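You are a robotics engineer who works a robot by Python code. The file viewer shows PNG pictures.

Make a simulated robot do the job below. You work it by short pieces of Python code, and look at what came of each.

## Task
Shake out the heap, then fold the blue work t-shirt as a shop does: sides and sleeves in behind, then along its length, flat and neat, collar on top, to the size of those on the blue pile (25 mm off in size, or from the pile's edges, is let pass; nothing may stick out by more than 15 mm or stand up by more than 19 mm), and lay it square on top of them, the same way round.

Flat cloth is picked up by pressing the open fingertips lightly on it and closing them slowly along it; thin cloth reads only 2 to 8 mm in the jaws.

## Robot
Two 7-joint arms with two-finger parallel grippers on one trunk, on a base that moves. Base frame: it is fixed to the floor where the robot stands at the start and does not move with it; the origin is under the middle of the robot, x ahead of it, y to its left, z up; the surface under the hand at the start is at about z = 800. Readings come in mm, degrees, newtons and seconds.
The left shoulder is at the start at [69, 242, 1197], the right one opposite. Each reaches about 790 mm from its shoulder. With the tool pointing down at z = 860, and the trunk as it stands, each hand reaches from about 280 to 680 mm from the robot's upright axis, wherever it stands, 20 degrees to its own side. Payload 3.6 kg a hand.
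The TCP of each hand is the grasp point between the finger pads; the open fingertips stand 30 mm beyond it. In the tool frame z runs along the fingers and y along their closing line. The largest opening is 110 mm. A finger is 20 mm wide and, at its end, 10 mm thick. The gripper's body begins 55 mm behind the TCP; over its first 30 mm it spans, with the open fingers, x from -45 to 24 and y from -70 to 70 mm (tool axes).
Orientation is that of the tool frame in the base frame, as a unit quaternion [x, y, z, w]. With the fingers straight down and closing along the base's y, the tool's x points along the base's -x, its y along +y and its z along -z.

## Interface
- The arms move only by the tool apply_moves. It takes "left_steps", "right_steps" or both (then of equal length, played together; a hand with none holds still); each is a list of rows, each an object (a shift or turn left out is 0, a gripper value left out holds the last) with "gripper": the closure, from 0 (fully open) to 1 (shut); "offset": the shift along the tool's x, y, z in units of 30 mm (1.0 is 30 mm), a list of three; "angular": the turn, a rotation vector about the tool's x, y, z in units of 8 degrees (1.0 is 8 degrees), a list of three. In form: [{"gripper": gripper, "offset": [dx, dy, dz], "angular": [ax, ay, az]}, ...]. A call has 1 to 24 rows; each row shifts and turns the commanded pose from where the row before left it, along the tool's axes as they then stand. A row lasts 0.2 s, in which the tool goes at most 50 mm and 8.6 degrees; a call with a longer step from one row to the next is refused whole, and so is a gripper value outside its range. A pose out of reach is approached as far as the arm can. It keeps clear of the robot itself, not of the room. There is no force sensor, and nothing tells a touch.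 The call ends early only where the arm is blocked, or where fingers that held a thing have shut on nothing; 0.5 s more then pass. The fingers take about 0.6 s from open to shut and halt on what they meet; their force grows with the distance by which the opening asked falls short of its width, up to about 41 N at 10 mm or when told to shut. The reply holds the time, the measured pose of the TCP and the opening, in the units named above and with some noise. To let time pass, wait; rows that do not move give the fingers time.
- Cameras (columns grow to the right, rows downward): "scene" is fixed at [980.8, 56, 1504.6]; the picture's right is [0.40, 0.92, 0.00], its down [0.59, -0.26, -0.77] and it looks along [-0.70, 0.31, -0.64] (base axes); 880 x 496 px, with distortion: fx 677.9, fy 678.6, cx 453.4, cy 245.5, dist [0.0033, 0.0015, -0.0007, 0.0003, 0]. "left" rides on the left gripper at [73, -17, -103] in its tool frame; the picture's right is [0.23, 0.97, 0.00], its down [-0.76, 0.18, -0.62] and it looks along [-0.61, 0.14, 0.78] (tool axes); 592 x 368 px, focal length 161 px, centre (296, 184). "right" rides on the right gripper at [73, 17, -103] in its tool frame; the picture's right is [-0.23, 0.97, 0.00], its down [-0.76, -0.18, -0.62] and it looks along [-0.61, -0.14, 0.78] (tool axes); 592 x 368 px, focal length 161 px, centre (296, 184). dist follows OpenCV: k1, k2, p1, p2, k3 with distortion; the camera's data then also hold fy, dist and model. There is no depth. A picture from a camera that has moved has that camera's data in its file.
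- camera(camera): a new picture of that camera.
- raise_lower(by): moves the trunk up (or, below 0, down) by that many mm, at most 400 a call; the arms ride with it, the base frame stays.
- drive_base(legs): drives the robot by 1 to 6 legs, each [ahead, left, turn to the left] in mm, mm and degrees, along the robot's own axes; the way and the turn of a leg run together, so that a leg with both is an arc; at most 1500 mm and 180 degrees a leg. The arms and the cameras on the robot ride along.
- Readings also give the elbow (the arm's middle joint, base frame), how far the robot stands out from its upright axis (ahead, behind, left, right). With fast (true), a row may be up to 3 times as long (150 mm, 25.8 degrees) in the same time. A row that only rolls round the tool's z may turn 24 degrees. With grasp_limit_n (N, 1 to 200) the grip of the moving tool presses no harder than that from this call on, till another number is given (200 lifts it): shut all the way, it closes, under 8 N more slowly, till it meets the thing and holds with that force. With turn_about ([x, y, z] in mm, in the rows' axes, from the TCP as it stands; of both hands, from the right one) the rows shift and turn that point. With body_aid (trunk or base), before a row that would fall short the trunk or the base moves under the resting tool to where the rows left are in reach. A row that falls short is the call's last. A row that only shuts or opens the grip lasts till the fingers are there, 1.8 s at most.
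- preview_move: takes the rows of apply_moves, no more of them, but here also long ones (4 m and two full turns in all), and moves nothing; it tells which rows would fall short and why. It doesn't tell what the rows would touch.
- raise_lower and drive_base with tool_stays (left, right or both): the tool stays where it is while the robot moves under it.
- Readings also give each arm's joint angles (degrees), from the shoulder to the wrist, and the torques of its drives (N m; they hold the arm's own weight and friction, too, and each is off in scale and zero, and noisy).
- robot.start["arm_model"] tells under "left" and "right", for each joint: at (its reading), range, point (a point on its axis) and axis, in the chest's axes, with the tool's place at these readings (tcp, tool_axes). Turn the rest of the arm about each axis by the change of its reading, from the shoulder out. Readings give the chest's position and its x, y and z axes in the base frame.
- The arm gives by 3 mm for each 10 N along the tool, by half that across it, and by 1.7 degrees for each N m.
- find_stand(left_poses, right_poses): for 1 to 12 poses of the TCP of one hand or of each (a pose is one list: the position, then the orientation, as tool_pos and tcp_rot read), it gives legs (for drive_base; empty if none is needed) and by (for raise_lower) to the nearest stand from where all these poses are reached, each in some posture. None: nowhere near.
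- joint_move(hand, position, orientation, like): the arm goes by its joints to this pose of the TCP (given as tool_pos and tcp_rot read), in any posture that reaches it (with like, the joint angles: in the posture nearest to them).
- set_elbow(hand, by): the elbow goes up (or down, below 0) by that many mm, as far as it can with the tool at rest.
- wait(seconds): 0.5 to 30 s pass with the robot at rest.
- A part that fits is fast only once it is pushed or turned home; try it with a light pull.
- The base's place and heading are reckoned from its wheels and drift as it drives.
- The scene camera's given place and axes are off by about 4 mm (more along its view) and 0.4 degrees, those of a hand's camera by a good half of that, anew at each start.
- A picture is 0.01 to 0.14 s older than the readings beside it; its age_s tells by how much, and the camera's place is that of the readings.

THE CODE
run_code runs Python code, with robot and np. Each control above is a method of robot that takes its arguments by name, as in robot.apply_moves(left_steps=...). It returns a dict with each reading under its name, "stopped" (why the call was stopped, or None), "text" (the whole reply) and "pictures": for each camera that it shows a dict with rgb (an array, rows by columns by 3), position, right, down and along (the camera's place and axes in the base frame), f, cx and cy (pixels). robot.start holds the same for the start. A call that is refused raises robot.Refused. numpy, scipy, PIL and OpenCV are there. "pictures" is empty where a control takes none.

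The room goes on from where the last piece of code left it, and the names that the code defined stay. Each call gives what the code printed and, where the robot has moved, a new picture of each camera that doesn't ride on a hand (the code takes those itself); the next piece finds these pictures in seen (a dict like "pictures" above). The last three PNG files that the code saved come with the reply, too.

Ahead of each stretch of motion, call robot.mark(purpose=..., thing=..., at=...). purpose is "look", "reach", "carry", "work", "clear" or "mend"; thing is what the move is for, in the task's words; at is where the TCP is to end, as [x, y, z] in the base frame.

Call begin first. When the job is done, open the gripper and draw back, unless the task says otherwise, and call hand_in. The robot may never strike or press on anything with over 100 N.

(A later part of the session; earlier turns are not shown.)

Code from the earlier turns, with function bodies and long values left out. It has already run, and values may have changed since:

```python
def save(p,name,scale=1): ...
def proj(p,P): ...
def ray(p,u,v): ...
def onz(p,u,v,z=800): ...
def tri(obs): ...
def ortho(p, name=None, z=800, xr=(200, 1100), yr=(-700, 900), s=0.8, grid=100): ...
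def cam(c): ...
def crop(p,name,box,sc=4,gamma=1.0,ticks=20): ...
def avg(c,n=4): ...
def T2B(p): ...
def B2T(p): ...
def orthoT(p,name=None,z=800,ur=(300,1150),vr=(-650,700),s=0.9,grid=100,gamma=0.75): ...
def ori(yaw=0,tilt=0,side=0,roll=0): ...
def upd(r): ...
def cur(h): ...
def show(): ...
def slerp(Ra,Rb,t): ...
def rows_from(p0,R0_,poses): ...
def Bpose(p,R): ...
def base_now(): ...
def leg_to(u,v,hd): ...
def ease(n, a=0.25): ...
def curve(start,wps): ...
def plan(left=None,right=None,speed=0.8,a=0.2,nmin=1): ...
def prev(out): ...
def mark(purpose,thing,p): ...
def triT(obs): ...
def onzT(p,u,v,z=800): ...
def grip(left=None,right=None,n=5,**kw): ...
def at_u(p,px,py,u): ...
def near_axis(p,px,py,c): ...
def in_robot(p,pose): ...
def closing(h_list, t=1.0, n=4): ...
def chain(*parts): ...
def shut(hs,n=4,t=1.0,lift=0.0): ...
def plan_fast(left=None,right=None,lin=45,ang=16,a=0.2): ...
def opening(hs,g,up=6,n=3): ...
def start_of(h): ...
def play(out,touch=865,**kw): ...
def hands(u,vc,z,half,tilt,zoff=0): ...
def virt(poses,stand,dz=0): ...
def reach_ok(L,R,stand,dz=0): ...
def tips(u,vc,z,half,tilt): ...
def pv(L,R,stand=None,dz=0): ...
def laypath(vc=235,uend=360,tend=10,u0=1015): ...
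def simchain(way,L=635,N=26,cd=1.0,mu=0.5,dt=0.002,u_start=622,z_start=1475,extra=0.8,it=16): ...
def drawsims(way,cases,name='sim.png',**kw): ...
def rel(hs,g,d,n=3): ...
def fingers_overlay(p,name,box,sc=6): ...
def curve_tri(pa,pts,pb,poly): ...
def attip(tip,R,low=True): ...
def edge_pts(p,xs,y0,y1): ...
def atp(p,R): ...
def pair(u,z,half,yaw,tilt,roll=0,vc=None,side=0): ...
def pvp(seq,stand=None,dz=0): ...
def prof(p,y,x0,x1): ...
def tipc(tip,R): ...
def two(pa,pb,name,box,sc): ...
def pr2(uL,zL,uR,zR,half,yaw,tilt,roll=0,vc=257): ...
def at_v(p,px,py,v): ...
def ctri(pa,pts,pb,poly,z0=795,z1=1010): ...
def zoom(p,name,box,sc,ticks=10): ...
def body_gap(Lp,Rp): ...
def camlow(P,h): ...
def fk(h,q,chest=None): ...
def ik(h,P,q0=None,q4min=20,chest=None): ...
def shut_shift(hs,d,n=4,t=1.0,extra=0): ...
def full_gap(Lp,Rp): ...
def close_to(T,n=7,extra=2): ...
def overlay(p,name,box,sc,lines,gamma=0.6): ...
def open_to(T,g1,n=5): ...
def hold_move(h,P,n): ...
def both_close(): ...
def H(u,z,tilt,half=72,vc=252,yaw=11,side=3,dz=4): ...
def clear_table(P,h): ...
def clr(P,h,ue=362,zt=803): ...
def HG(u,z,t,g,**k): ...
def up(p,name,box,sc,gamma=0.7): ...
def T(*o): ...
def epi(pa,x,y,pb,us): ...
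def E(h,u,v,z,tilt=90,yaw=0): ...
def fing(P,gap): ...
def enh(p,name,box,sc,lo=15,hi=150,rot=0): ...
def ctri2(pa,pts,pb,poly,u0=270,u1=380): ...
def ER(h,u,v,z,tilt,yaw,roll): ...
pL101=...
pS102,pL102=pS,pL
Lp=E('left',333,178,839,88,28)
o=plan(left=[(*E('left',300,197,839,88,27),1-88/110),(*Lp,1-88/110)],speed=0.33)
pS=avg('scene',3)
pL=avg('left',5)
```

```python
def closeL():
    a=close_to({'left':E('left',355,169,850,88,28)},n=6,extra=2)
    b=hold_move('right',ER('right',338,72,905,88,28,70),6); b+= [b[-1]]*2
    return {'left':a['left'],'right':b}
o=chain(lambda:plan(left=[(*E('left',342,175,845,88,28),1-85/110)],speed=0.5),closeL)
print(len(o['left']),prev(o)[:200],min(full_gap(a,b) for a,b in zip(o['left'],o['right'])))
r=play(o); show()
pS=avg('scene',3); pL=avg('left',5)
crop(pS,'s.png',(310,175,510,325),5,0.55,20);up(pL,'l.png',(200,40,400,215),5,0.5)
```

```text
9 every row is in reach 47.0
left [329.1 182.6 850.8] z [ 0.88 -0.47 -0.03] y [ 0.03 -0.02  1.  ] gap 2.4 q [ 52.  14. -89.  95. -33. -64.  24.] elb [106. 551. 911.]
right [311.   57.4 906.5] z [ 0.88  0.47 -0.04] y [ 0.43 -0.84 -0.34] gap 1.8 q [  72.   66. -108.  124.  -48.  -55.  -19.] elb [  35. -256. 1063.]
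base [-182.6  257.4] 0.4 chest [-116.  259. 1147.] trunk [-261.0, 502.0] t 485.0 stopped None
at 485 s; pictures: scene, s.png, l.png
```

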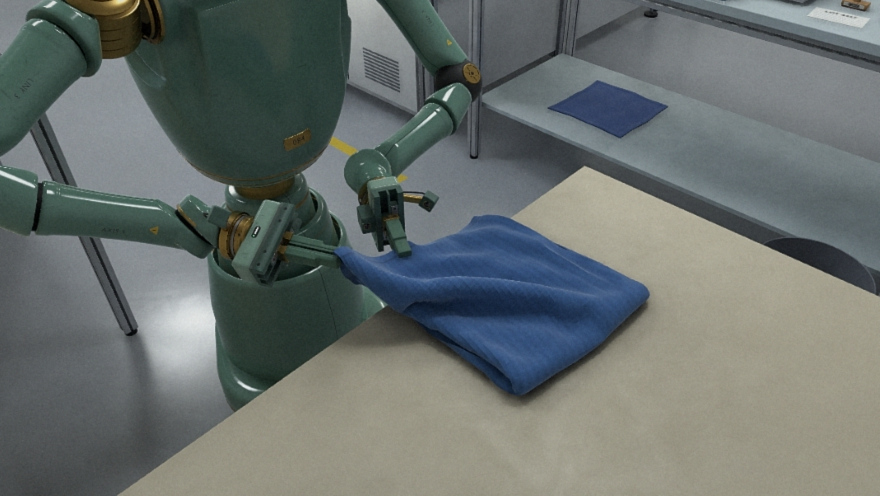

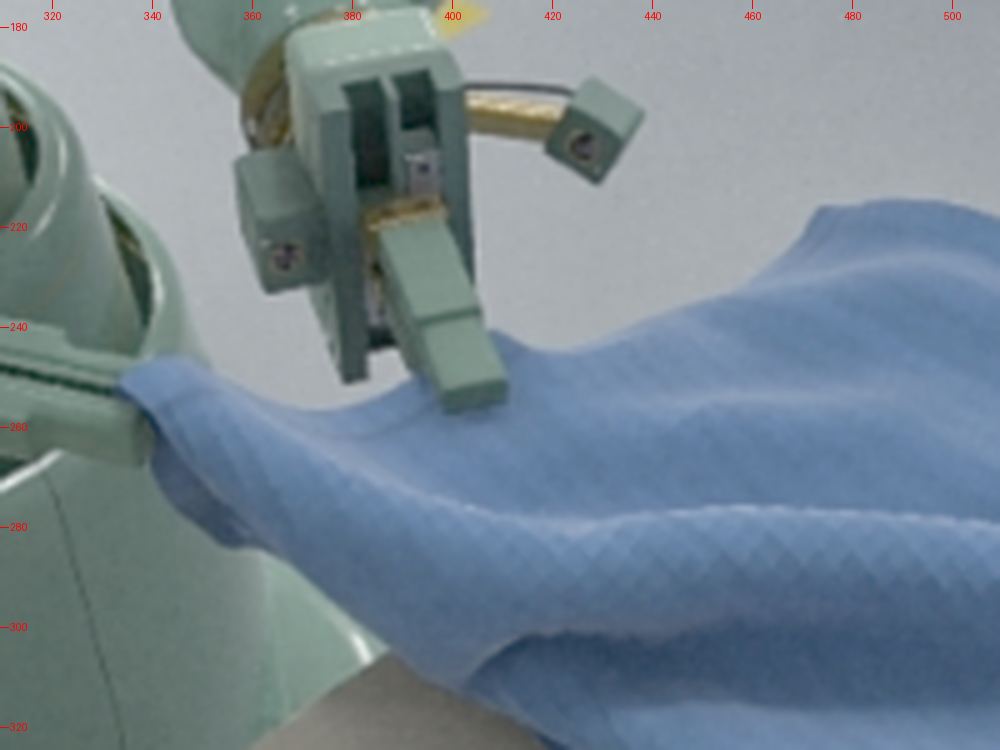

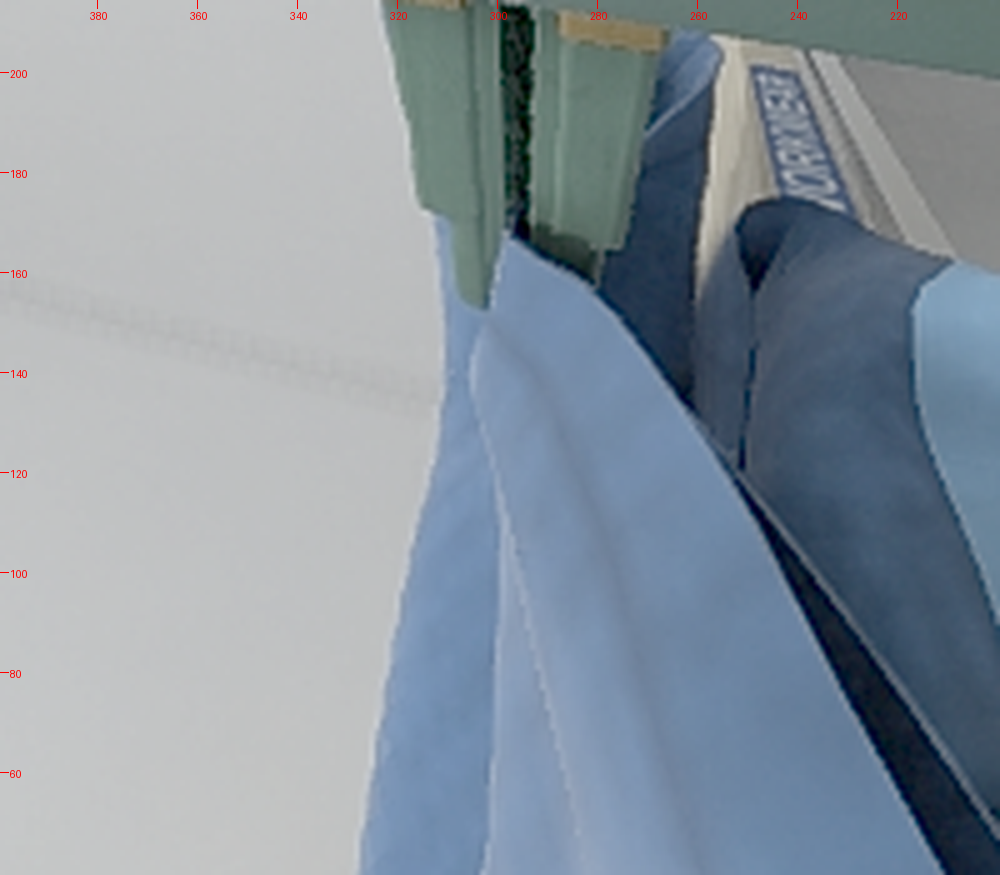

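```python
WL=[E('left',345,182,890,88,40),E('left',340,192,910,88,52),E('left',338,192,910,88,58)]
WR=[ER('right',335,92,880,88,36,40),ER('right',333,145,856,88,44,15),ER('right',337,204,872,88,50,0)]
o=plan(left=[(*w,1.0) for w in WL],right=[(*w,1.0) for w in WR],speed=0.85)
g=[full_gap(a,b) for a,b in zip(o['left'],o['right'])]
tipof=lambda P:P[0]+30*P[1][:,2]
print(len(o['left']),prev(o)[:300],g,[round(np.linalg.norm(tipof(a)-tipof(b))) for a,b in zip(o['left'],o['right'])])
print([clr(w,'left') for w in WL],[clr(w,'right') for w in WR]); oF=o
for z in(845,):
    Lp=E('left',345,166,z+2,88,58); Rp=E('right',343,180,z-26,88,50); print(full_gap(Lp,Rp),clr(Lp,'left'),clr(Rp,'right'),pv([Lp],[Rp]))
```

```text
11 every row is in reach [50.0, 57.0, 67.0, 77.0, 87.0, 92.0, 94.0, 92.0, 79.0, 67.0, 61.0] [112, 107, 100, 95, 91, 87, 81, 71, 53, 41, 40]
[{'body': 57, 'cam': 56, 'fing': 58}, {'body': 51, 'cam': 63, 'fing': 78}, {'body': 45, 'cam': 62, 'fing': 78}] [{'body': 73, 'cam': 123, 'fing': 75}, {'body': 63, 'cam': 66, 'fing': 28}, {'body': 51, 'cam': 50, 'fing': 40}]
59.0 {'body': 30, 'cam': -1, 'fing': 15} {'body': 56, 'cam': 25, 'fing': 0} every row is in reach
at 485 s; pictures: scene
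```

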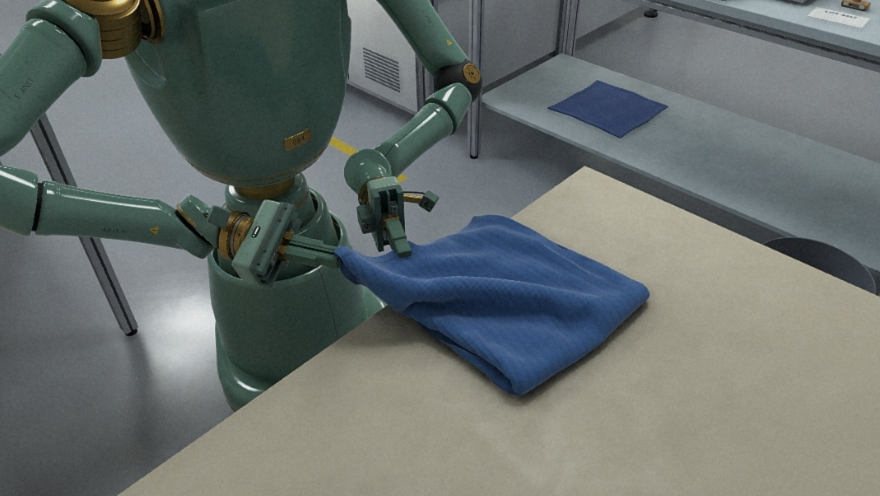

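```python
WL=[E('left',345,182,890,88,36),E('left',340,192,910,88,45),E('left',338,192,910,88,50)]
WR=[ER('right',335,92,880,88,35,40),ER('right',333,145,856,88,42,15),ER('right',337,204,872,88,48,0)]
mark('work','blue work t-shirt (fold the right side in at the hem)',WR[-1][0])
o=plan(left=[(*w,1.0) for w in WL],right=[(*w,1.0) for w in WR],speed=0.85)
g=[full_gap(a,b) for a,b in zip(o['left'],o['right'])]
print(len(o['left']),prev(o)[:300],g)
if min(g)>=30:
    r=play(o); show()
    pS=avg('scene',5); pL=avg('left',5); pR=avg('right',6)
    crop(pS,'s.png',(320,165,670,410),3.1,0.55,20);up(pL,'l.png',(160,40,380,215),4.6,0.5);up(pR,'r.png',(220,30,440,210),4.6,0.45)
```

```text
11 every row is in reach [49.0, 55.0, 64.0, 71.0, 78.0, 81.0, 80.0, 74.0, 59.0, 47.0, 40.0]
left [319.8 215.  911.2] z [ 0.64 -0.76 -0.04] y [ 0.02 -0.03  1.  ] gap 2.4 q [ 65.  31. -93. 109. -36. -38.  23.] elb [132. 635. 981.]
right [317.7 182.1 874. ] z [ 0.67  0.74 -0.03] y [-0.02 -0.03 -1.  ] gap 1.8 q [  66.   49. -100.  111.  -66.  -37.   54.] elb [  90. -197. 1012.]
base [-182.6  257.4] 0.4 chest [-116.  258. 1148.] trunk [-261.0, 502.0] t 488.1 stopped None
at 488 s; pictures: scene, s.png, l.png, r.png
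```

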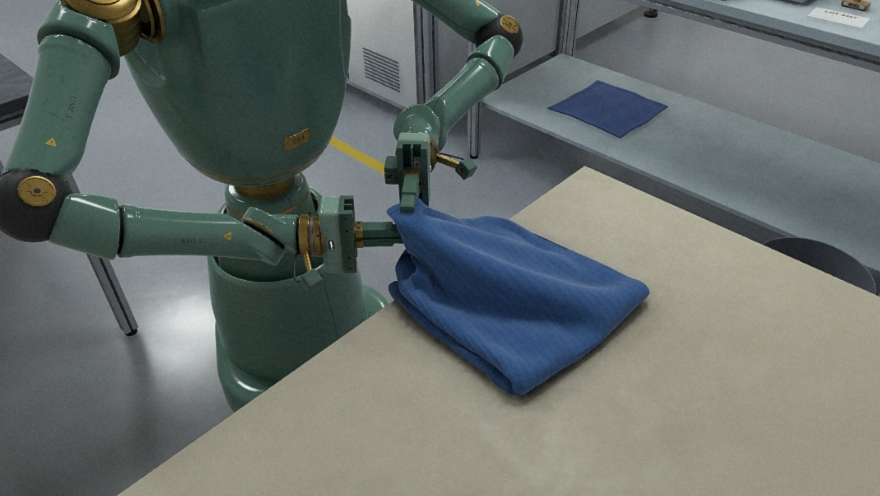

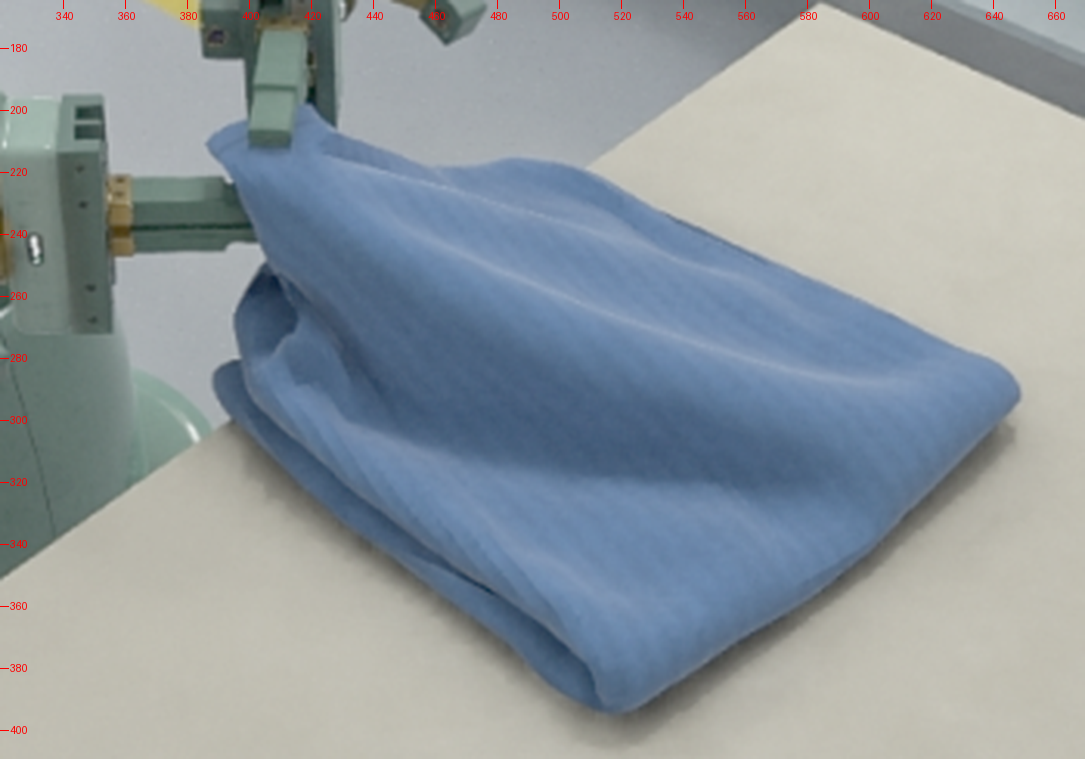

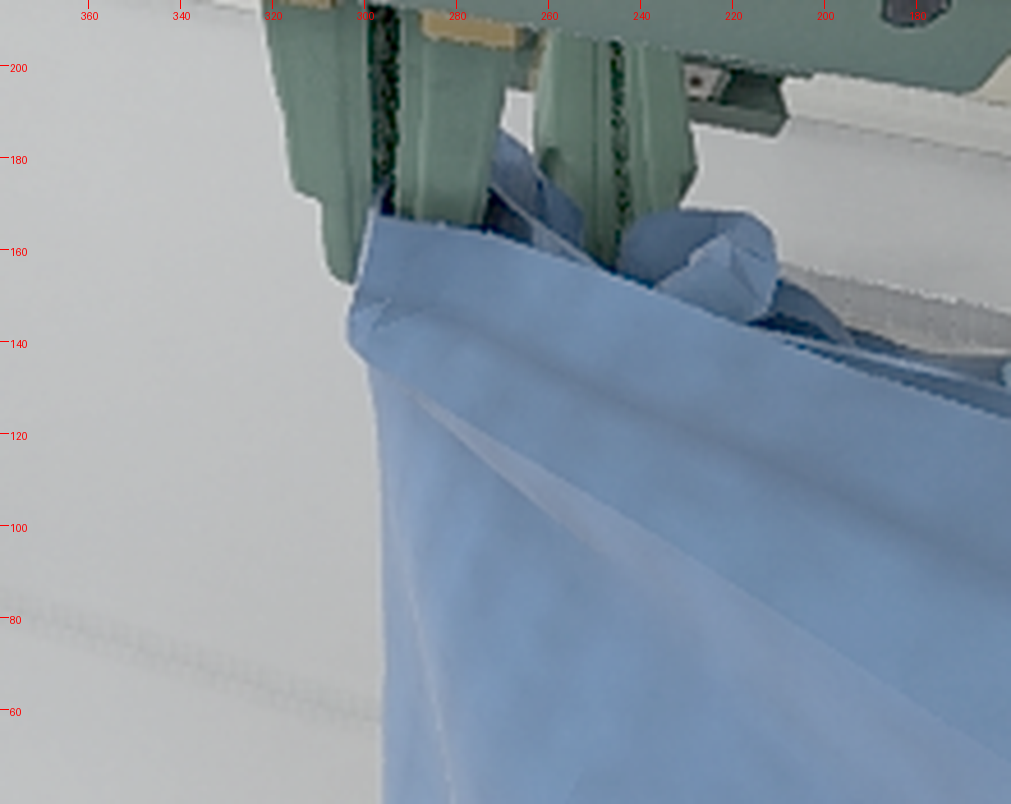

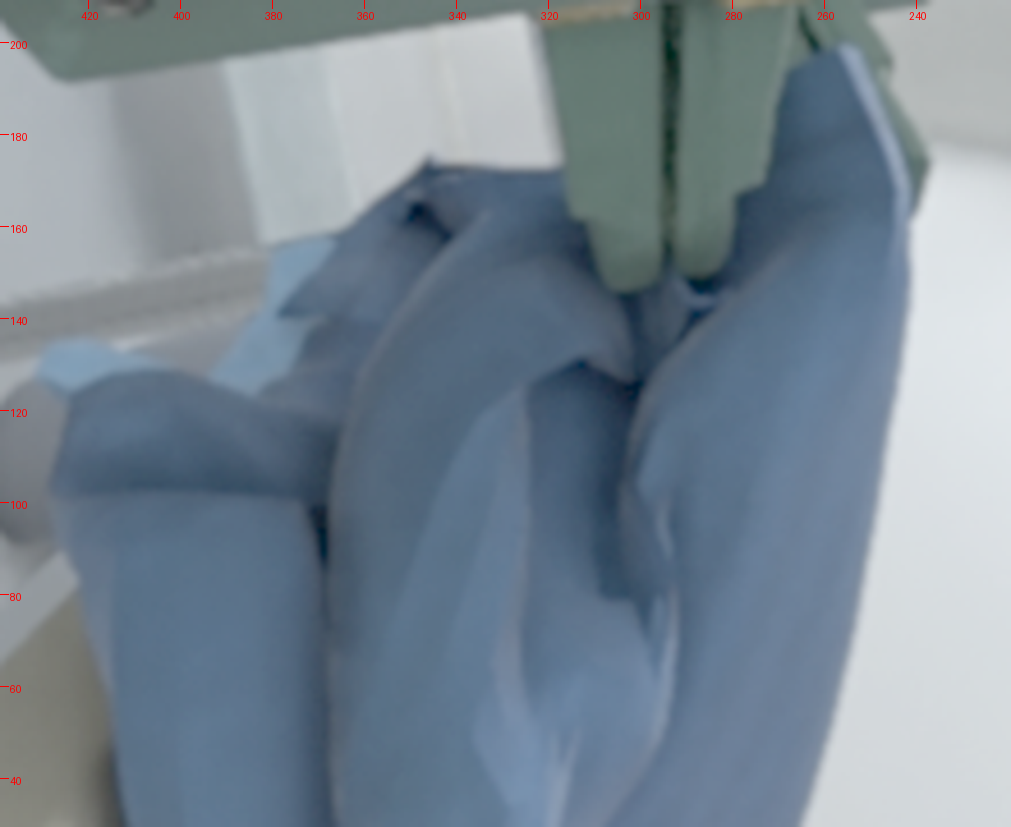

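```python
WL=[E('left',358,222,955,88,48),E('left',382,248,988,88,46)]
WR=[E('right',322,222,885,88,48),E('right',322,256,918,88,48)]
o=plan(left=[(*w,1.0) for w in WL],right=[(*w,1.0) for w in WR],speed=0.35)
g=[full_gap(a,b) for a,b in zip(o['left'],o['right'])]
print(len(o['left']),prev(o)[:300],g,[round(np.linalg.norm(tipof(a)-tipof(b))) for a,b in zip(o['left'],o['right'])])
if min(g)>=28:
    r=play(o); show()
    pS=avg('scene',5); pL=avg('left',4); pR=avg('right',6)
    crop(pS,'s.png',(330,125,670,410),3.2,0.55,20);up(pL,'l.png',(100,0,380,215),3.6,0.5);up(pR,'r.png',(220,0,540,210),3.3,0.45)
```

```text
6 every row is in reach [42.0, 47.0, 47.0, 46.0, 48.0, 50.0] [45, 59, 70, 80, 89, 93]
left [360.5 269.6 989.5] z [ 0.69 -0.72 -0.03] y [ 0.02 -0.03  1.  ] gap 2.4 q [ 78.  40. -93. 115. -22. -37.  20.] elb [ 140.  678. 1046.]
right [301.9 233.5 919.5] z [ 0.67  0.74 -0.04] y [-0.03 -0.02 -1.  ] gap 1.8 q [  70.   44. -100.  119.  -42.  -42.   34.] elb [ 115. -176. 1017.]
base [-182.6  257.4] 0.4 chest [-116.  259. 1148.] trunk [-261.0, 502.0] t 490.0 stopped None
at 494 s; pictures: scene, s.png, l.png, r.png
```

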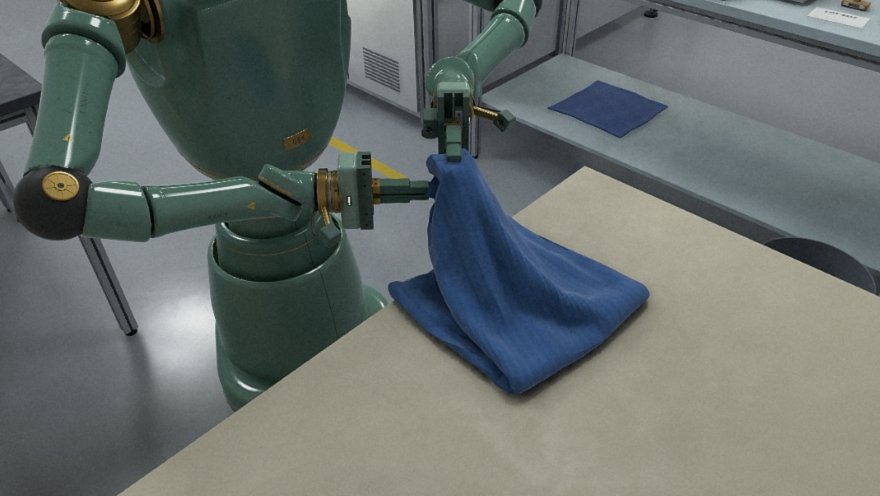

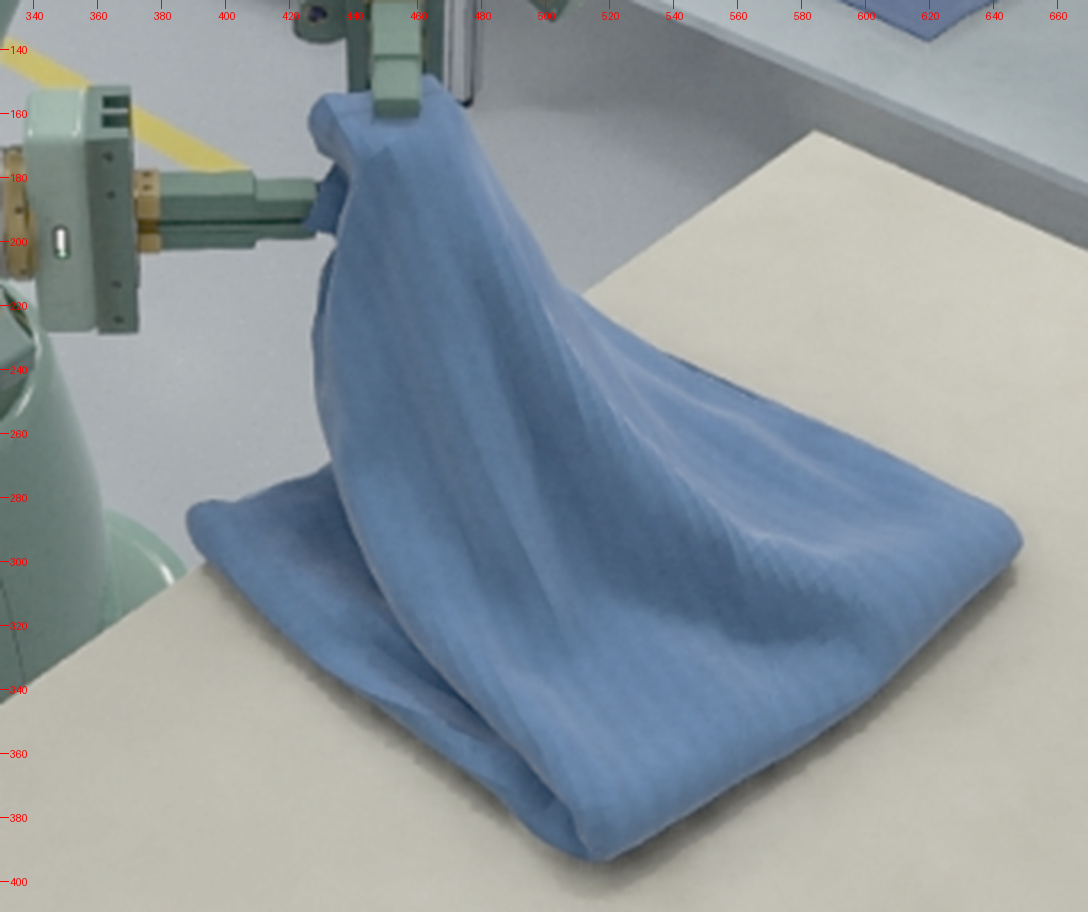

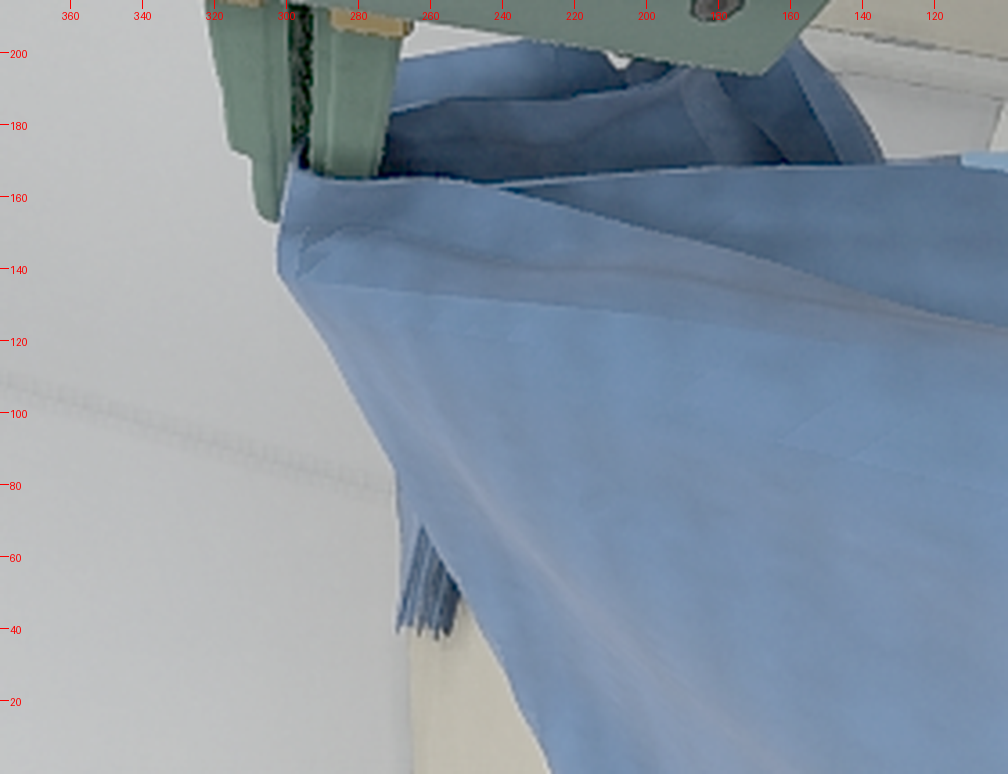

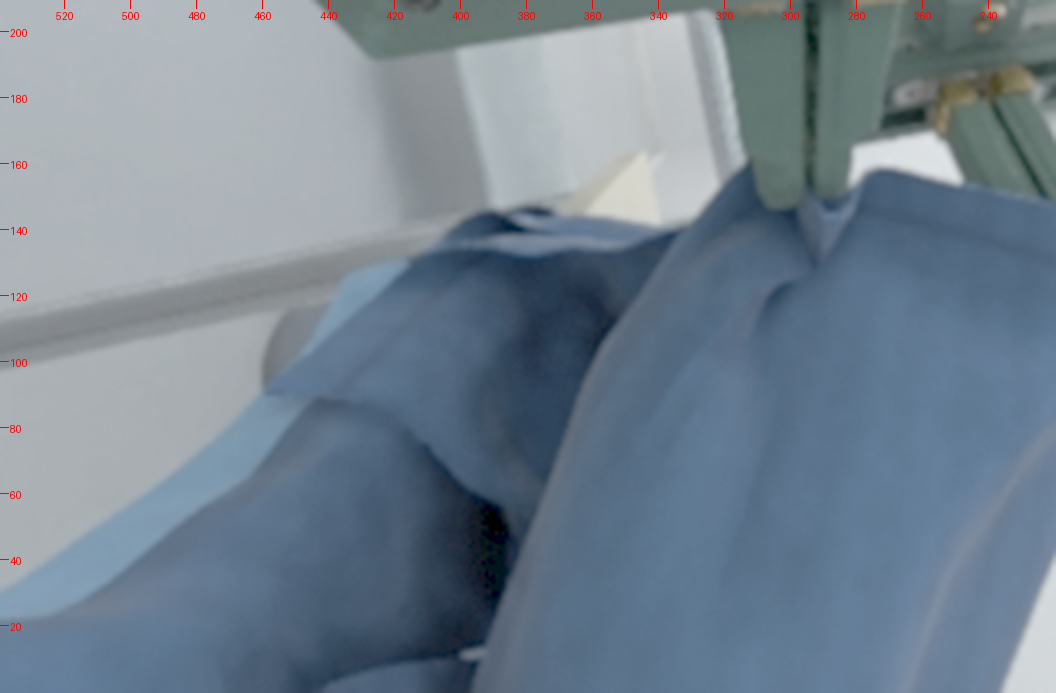

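```python
pS103,pL103,pR103=pS,pL,pR
crop(pS,'s.png',(380,140,530,400),4.2,0.5,10)
for a in ctri2(pR,[(312,160),(325,147),(340,132),(360,100),(372,70),(383,40),(397,2)],pS,[(433,200),(429,215),(428,235),(430,255),(436,277),(447,303),(463,328),(485,350),(503,372)],290,560): print(a)
print(T((pR,459,91),(pL102,243,79)))
for px in [(436,277),(447,303),(463,328),(485,350)]:
    print(px,[onzT(pS,*px,z).round(0).tolist() for z in(820,835,850,870)])
```

```text
((312, 160), [])
((325, 147), [([328.0, 258.0, 890.0], 0.2)])
((340, 132), [([334.0, 244.0, 877.0], 0.2)])
((360, 100), [([348.0, 227.0, 862.0], 0.3)])
((372, 70), [([360.0, 215.0, 855.0], 0.1)])
((383, 40), [([370.0, 206.0, 849.0], 0.1)])
((397, 2), [([382.0, 197.0, 842.0], 0.2)])
([343.0, 245.0, 779.0], [2.7, 2.7])
(436, 277) [[397.0, 191.0, 820.0], [409.0, 180.0, 835.0], [420.0, 168.0, 850.0], [436.0, 153.0, 870.0]]
(447, 303) [[447.0, 163.0, 820.0], [457.0, 152.0, 835.0], [468.0, 141.0, 850.0], [482.0, 126.0, 870.0]]
(463, 328) [[496.0, 142.0, 820.0], [506.0, 132.0, 835.0], [515.0, 122.0, 850.0], [528.0, 108.0, 870.0]]
(485, 350) [[544.0, 133.0, 820.0], [553.0, 123.0, 835.0], [561.0, 113.0, 850.0], [572.0, 99.0, 870.0]]
at 494 s; pictures: s.png
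```

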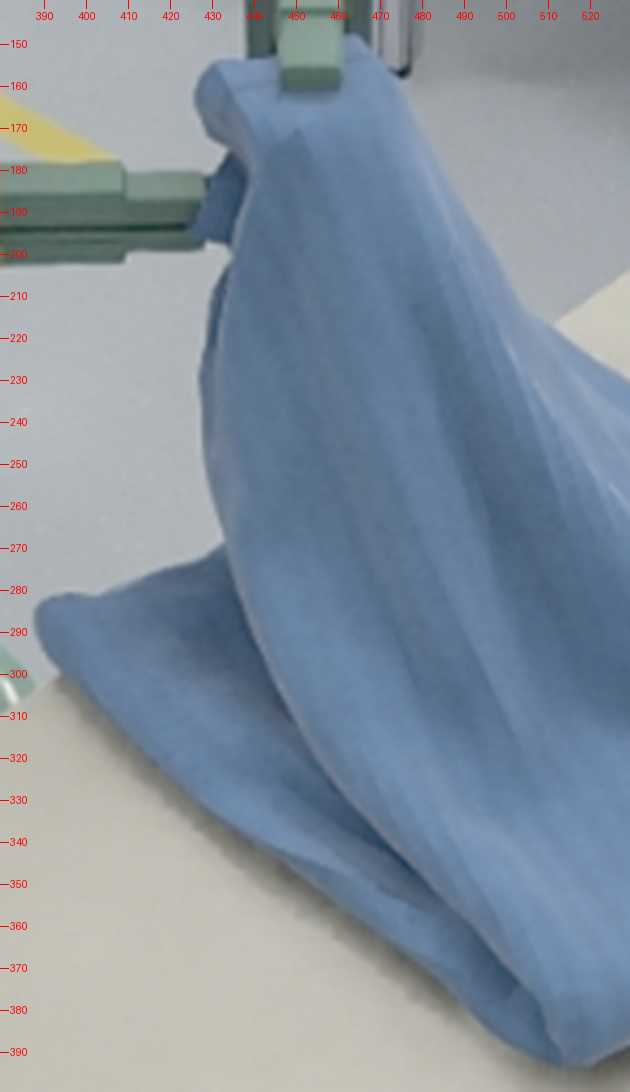

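```python
WL=[E('left',372,236,955,88,46),E('left',358,200,912,88,47),E('left',350,171,876,88,48),E('left',346,159,853,88,48)]
WR=[E('right',316,246,880,88,48),E('right',318,219,843,88,49),E('right',325,193,827,88,50),E('right',330,181,821,88,50)]
mark('work','blue work t-shirt (lay the hem corner down, flap under)',WL[-1][0])
o=plan(left=[(*w,1.0) for w in WL],right=[(*w,1.0) for w in WR],speed=0.3)
g=[full_gap(a,b) for a,b in zip(o['left'],o['right'])]
print(len(o['left']),prev(o)[:300],g,[round(np.linalg.norm(tipof(a)-tipof(b))) for a,b in zip(o['left'],o['right'])],clr(WL[-1],'left'),clr(WR[-1],'right'))
if min(g)>=25:
    r=play(o); show()
    pS=avg('scene',5); pL=avg('left',5); pR=avg('right',6)
    crop(pS,'s.png',(330,165,670,410),3.2,0.55,20);up(pL,'l.png',(160,40,380,215),4.6,0.5);up(pR,'r.png',(220,30,440,210),4.6,0.45)
```

```text
12 every row is in reach [50.0, 48.0, 44.0, 40.0, 34.0, 30.0, 28.0, 27.0, 31.0, 34.0, 33.0, 33.0] [92, 90, 87, 85, 83, 80, 77, 71, 63, 53, 45, 42] {'body': 44, 'cam': 16, 'fing': 21} {'body': 69, 'cam': 38, 'fing': 13}
left [326.5 180.4 853.9] z [ 0.67 -0.74 -0.03] y [ 0.02 -0.03  1.  ] gap 2.4 q [ 58.  22. -92.  95. -48. -38.  30.] elb [123. 589. 941.]
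right [311.1 158.3 821.3] z [ 0.65  0.76 -0.03] y [-0.02 -0.03 -1.  ] gap 1.8 q [  62.   48. -103.  102.  -84.  -41.   72.] elb [  81. -195.  997.]
base [-182.6  257.4] 0.4 chest [-116.  259. 1148.] trunk [-261.0, 502.0] t 497.3 stopped None
at 498 s; pictures: scene, s.png, l.png, r.png
```

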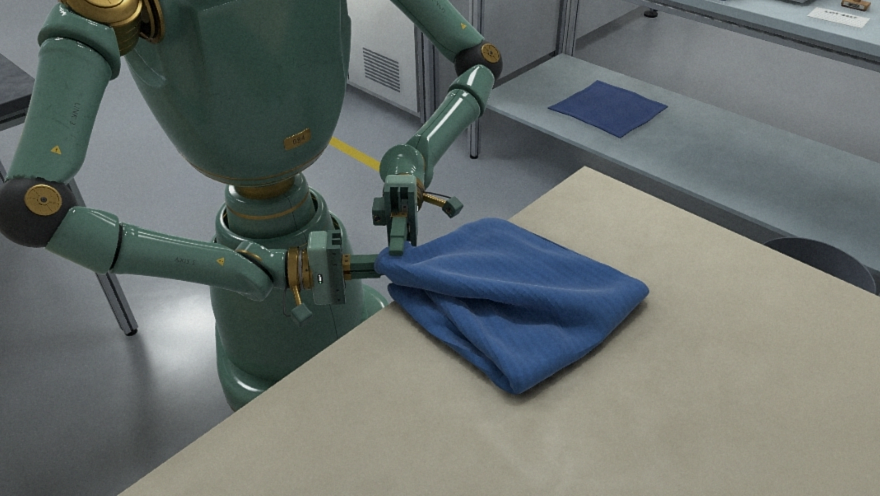

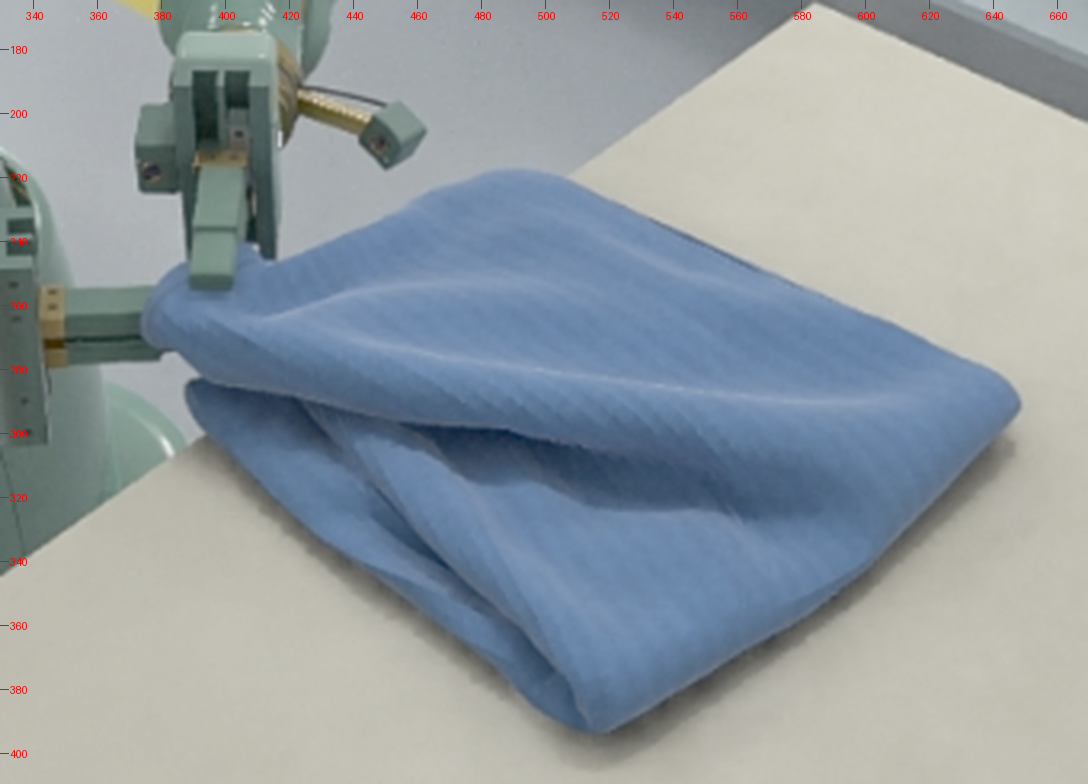

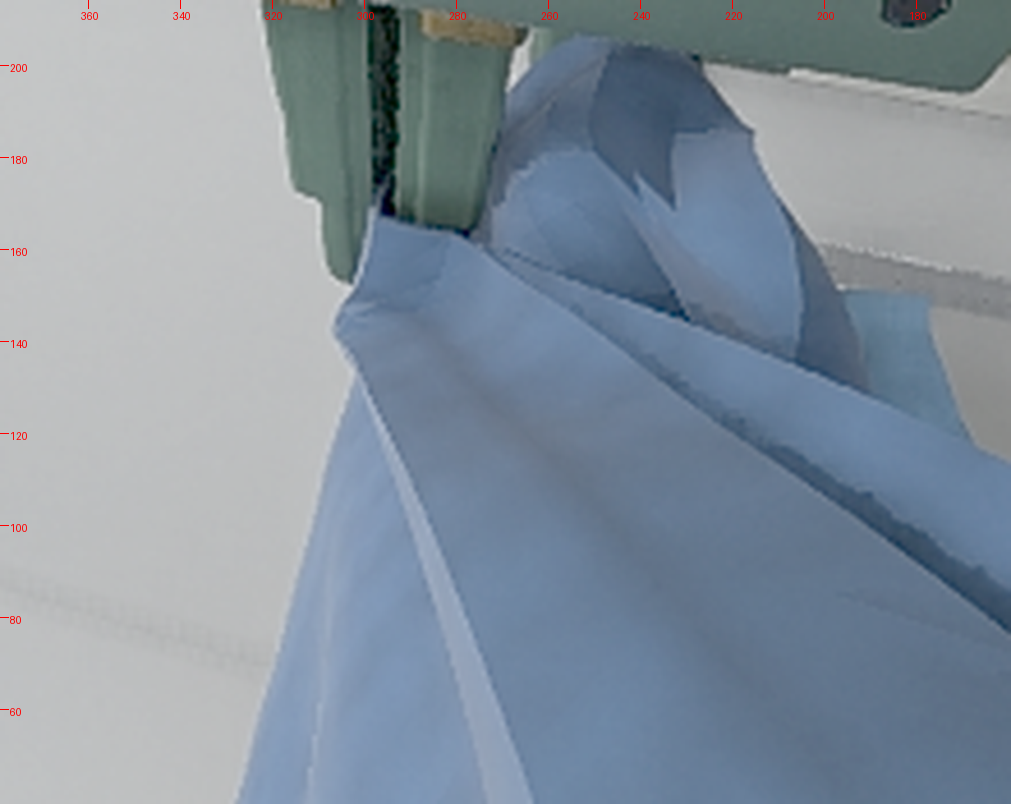

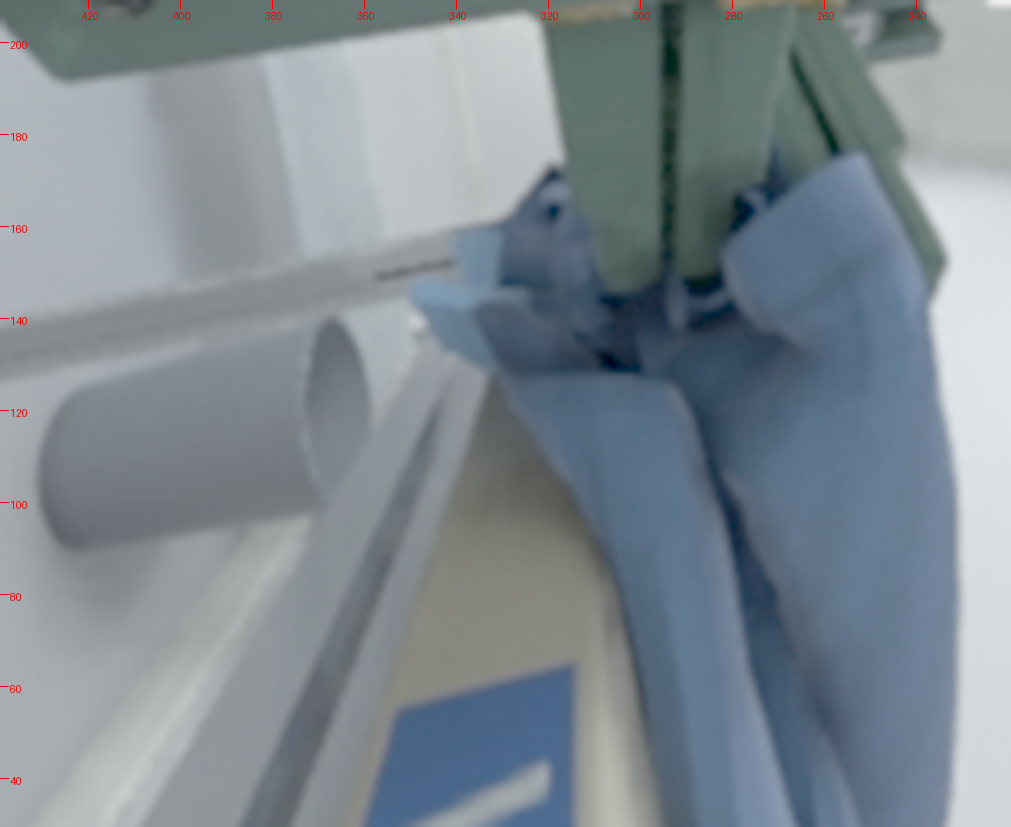

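```python
pS=avg('scene',8); pS104,pL104,pR104=pS,pL,pR
orthoT(pS,'s.png',825,(280,700),(60,440),2.5,50,0.6)
enh(pL,'l.png',(165,95,305,212),7.5,25,190,1)
```

```text
at 498 s; pictures: s.png, l.png
```

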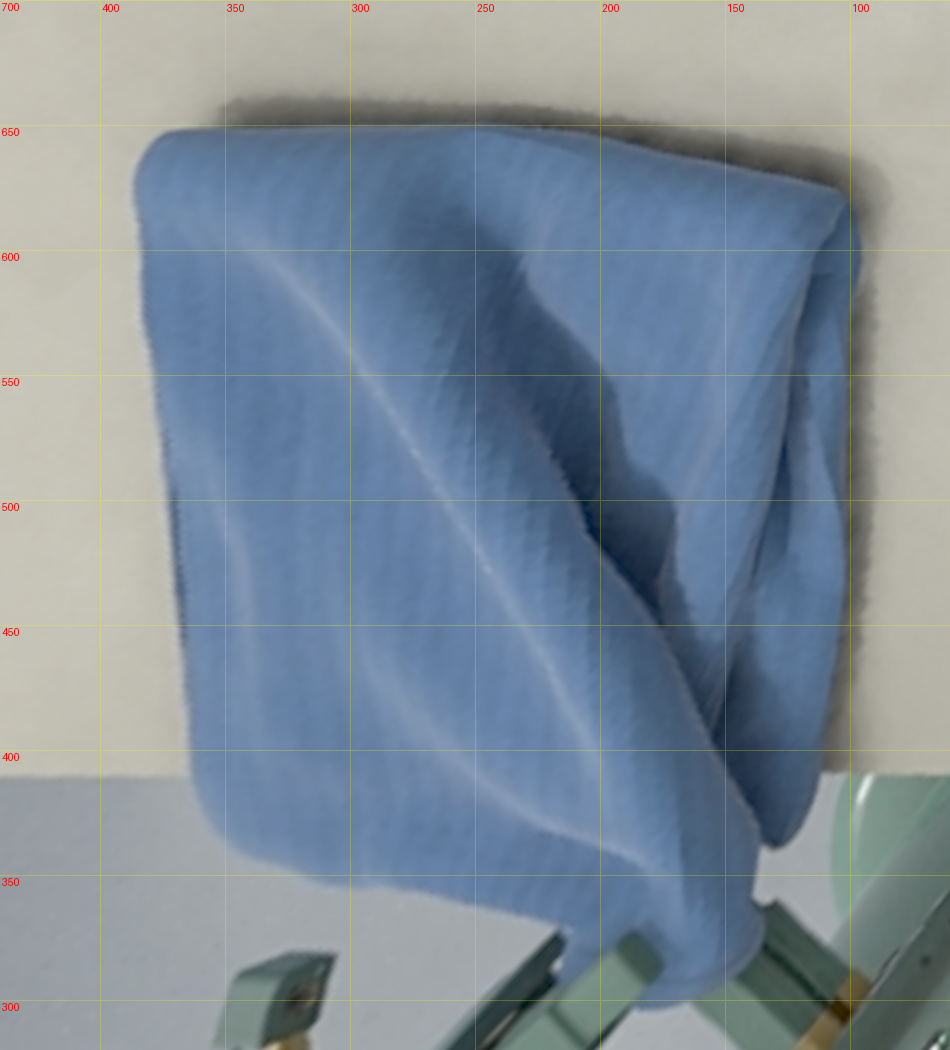

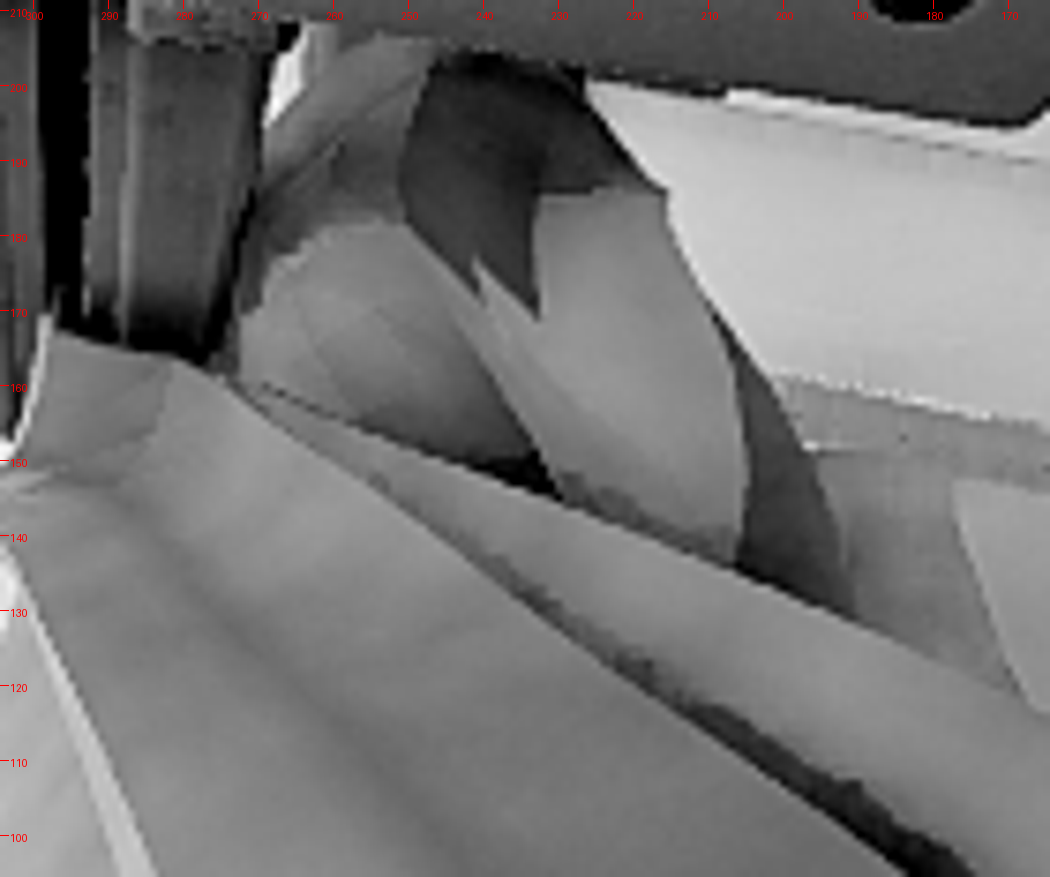

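```python
def G(h,u,v,z,tilt=88,lean=9):
    """end pinch for the pick-up: fingers lean inward by lean"""
    R=ori(0,tilt,-lean,-90) if h=='left' else ori(0,tilt,lean,90)
    return tipc((u,v,z),R)
mark('clear','blue work t-shirt (hem corner)',E('right',285,140,815,88,35)[0])
o=chain(lambda:rel(['right'],1-14/110,(-2,-2,0),n=2),
        lambda:plan(left=[(*E('left',347,159,850,88,47),1.0),(*E('left',349,159,836,88,44),1.0)],right=[(*E('right',305,152,820,88,48),1-16/110),(*E('right',280,118,815,88,38),1-30/110)],speed=0.35),
        lambda:rel(['left'],1-14/110,(-3,3,3),n=2),
        lambda:plan(left=[(*E('left',312,194,840,88,42),1-18/110),(*E('left',285,270,825,88,26),1-50/110),(*G('left',284,346,806),1-84/110)],right=[(*E('right',278,125,815,88,30),1-45/110),(*G('right',280,154,812),1-94/110)],speed=0.75))
g=[full_gap(a,b) for a,b in zip(o['left'],o['right'])]
print(len(o['left']),prev(o)[:300],g)
if min(g)>=25:
    r=play(o); show()
    pS=avg('scene',6); pL=avg('left',6); pR=avg('right',8)
    pS105,pL105,pR105=pS,pL,pR
    crop(pS,'s.png',(330,165,670,410),3.2,0.55,20);up(pL,'l.png',(190,30,390,215),5,0.5);up(pR,'r.png',(210,30,410,210),5,0.45)
```

```text
17 every row is in reach [33.0, 35.0, 43.0, 55.0, 64.0, 72.0, 79.0, 81.0, 82.0, 83.0, 82.0, 78.0, 76.0, 77.0, 76.0, 76.0, 75.0]
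left [254.2 350.1 806.6] z [ 0.99 -0.16 -0.03] y [ 0.03 -0.    1.  ] gap 84.3 q [ 29.  34. -81. 111. -44. -81.  32.] elb [ -5. 651. 886.]
right [250.2 149.6 812.3] z [ 0.99  0.15 -0.03] y [-0.03 -0.   -1.  ] gap 94.5 q [ 34.  38. -88. 114. -40. -87.  38.] elb [  12. -152.  904.]
base [-182.6  257.4] 0.4 chest [-116.  259. 1148.] trunk [-261.0, 502.0] t 501.8 stopped None
at 502 s; pictures: scene, s.png, l.png, r.png
```

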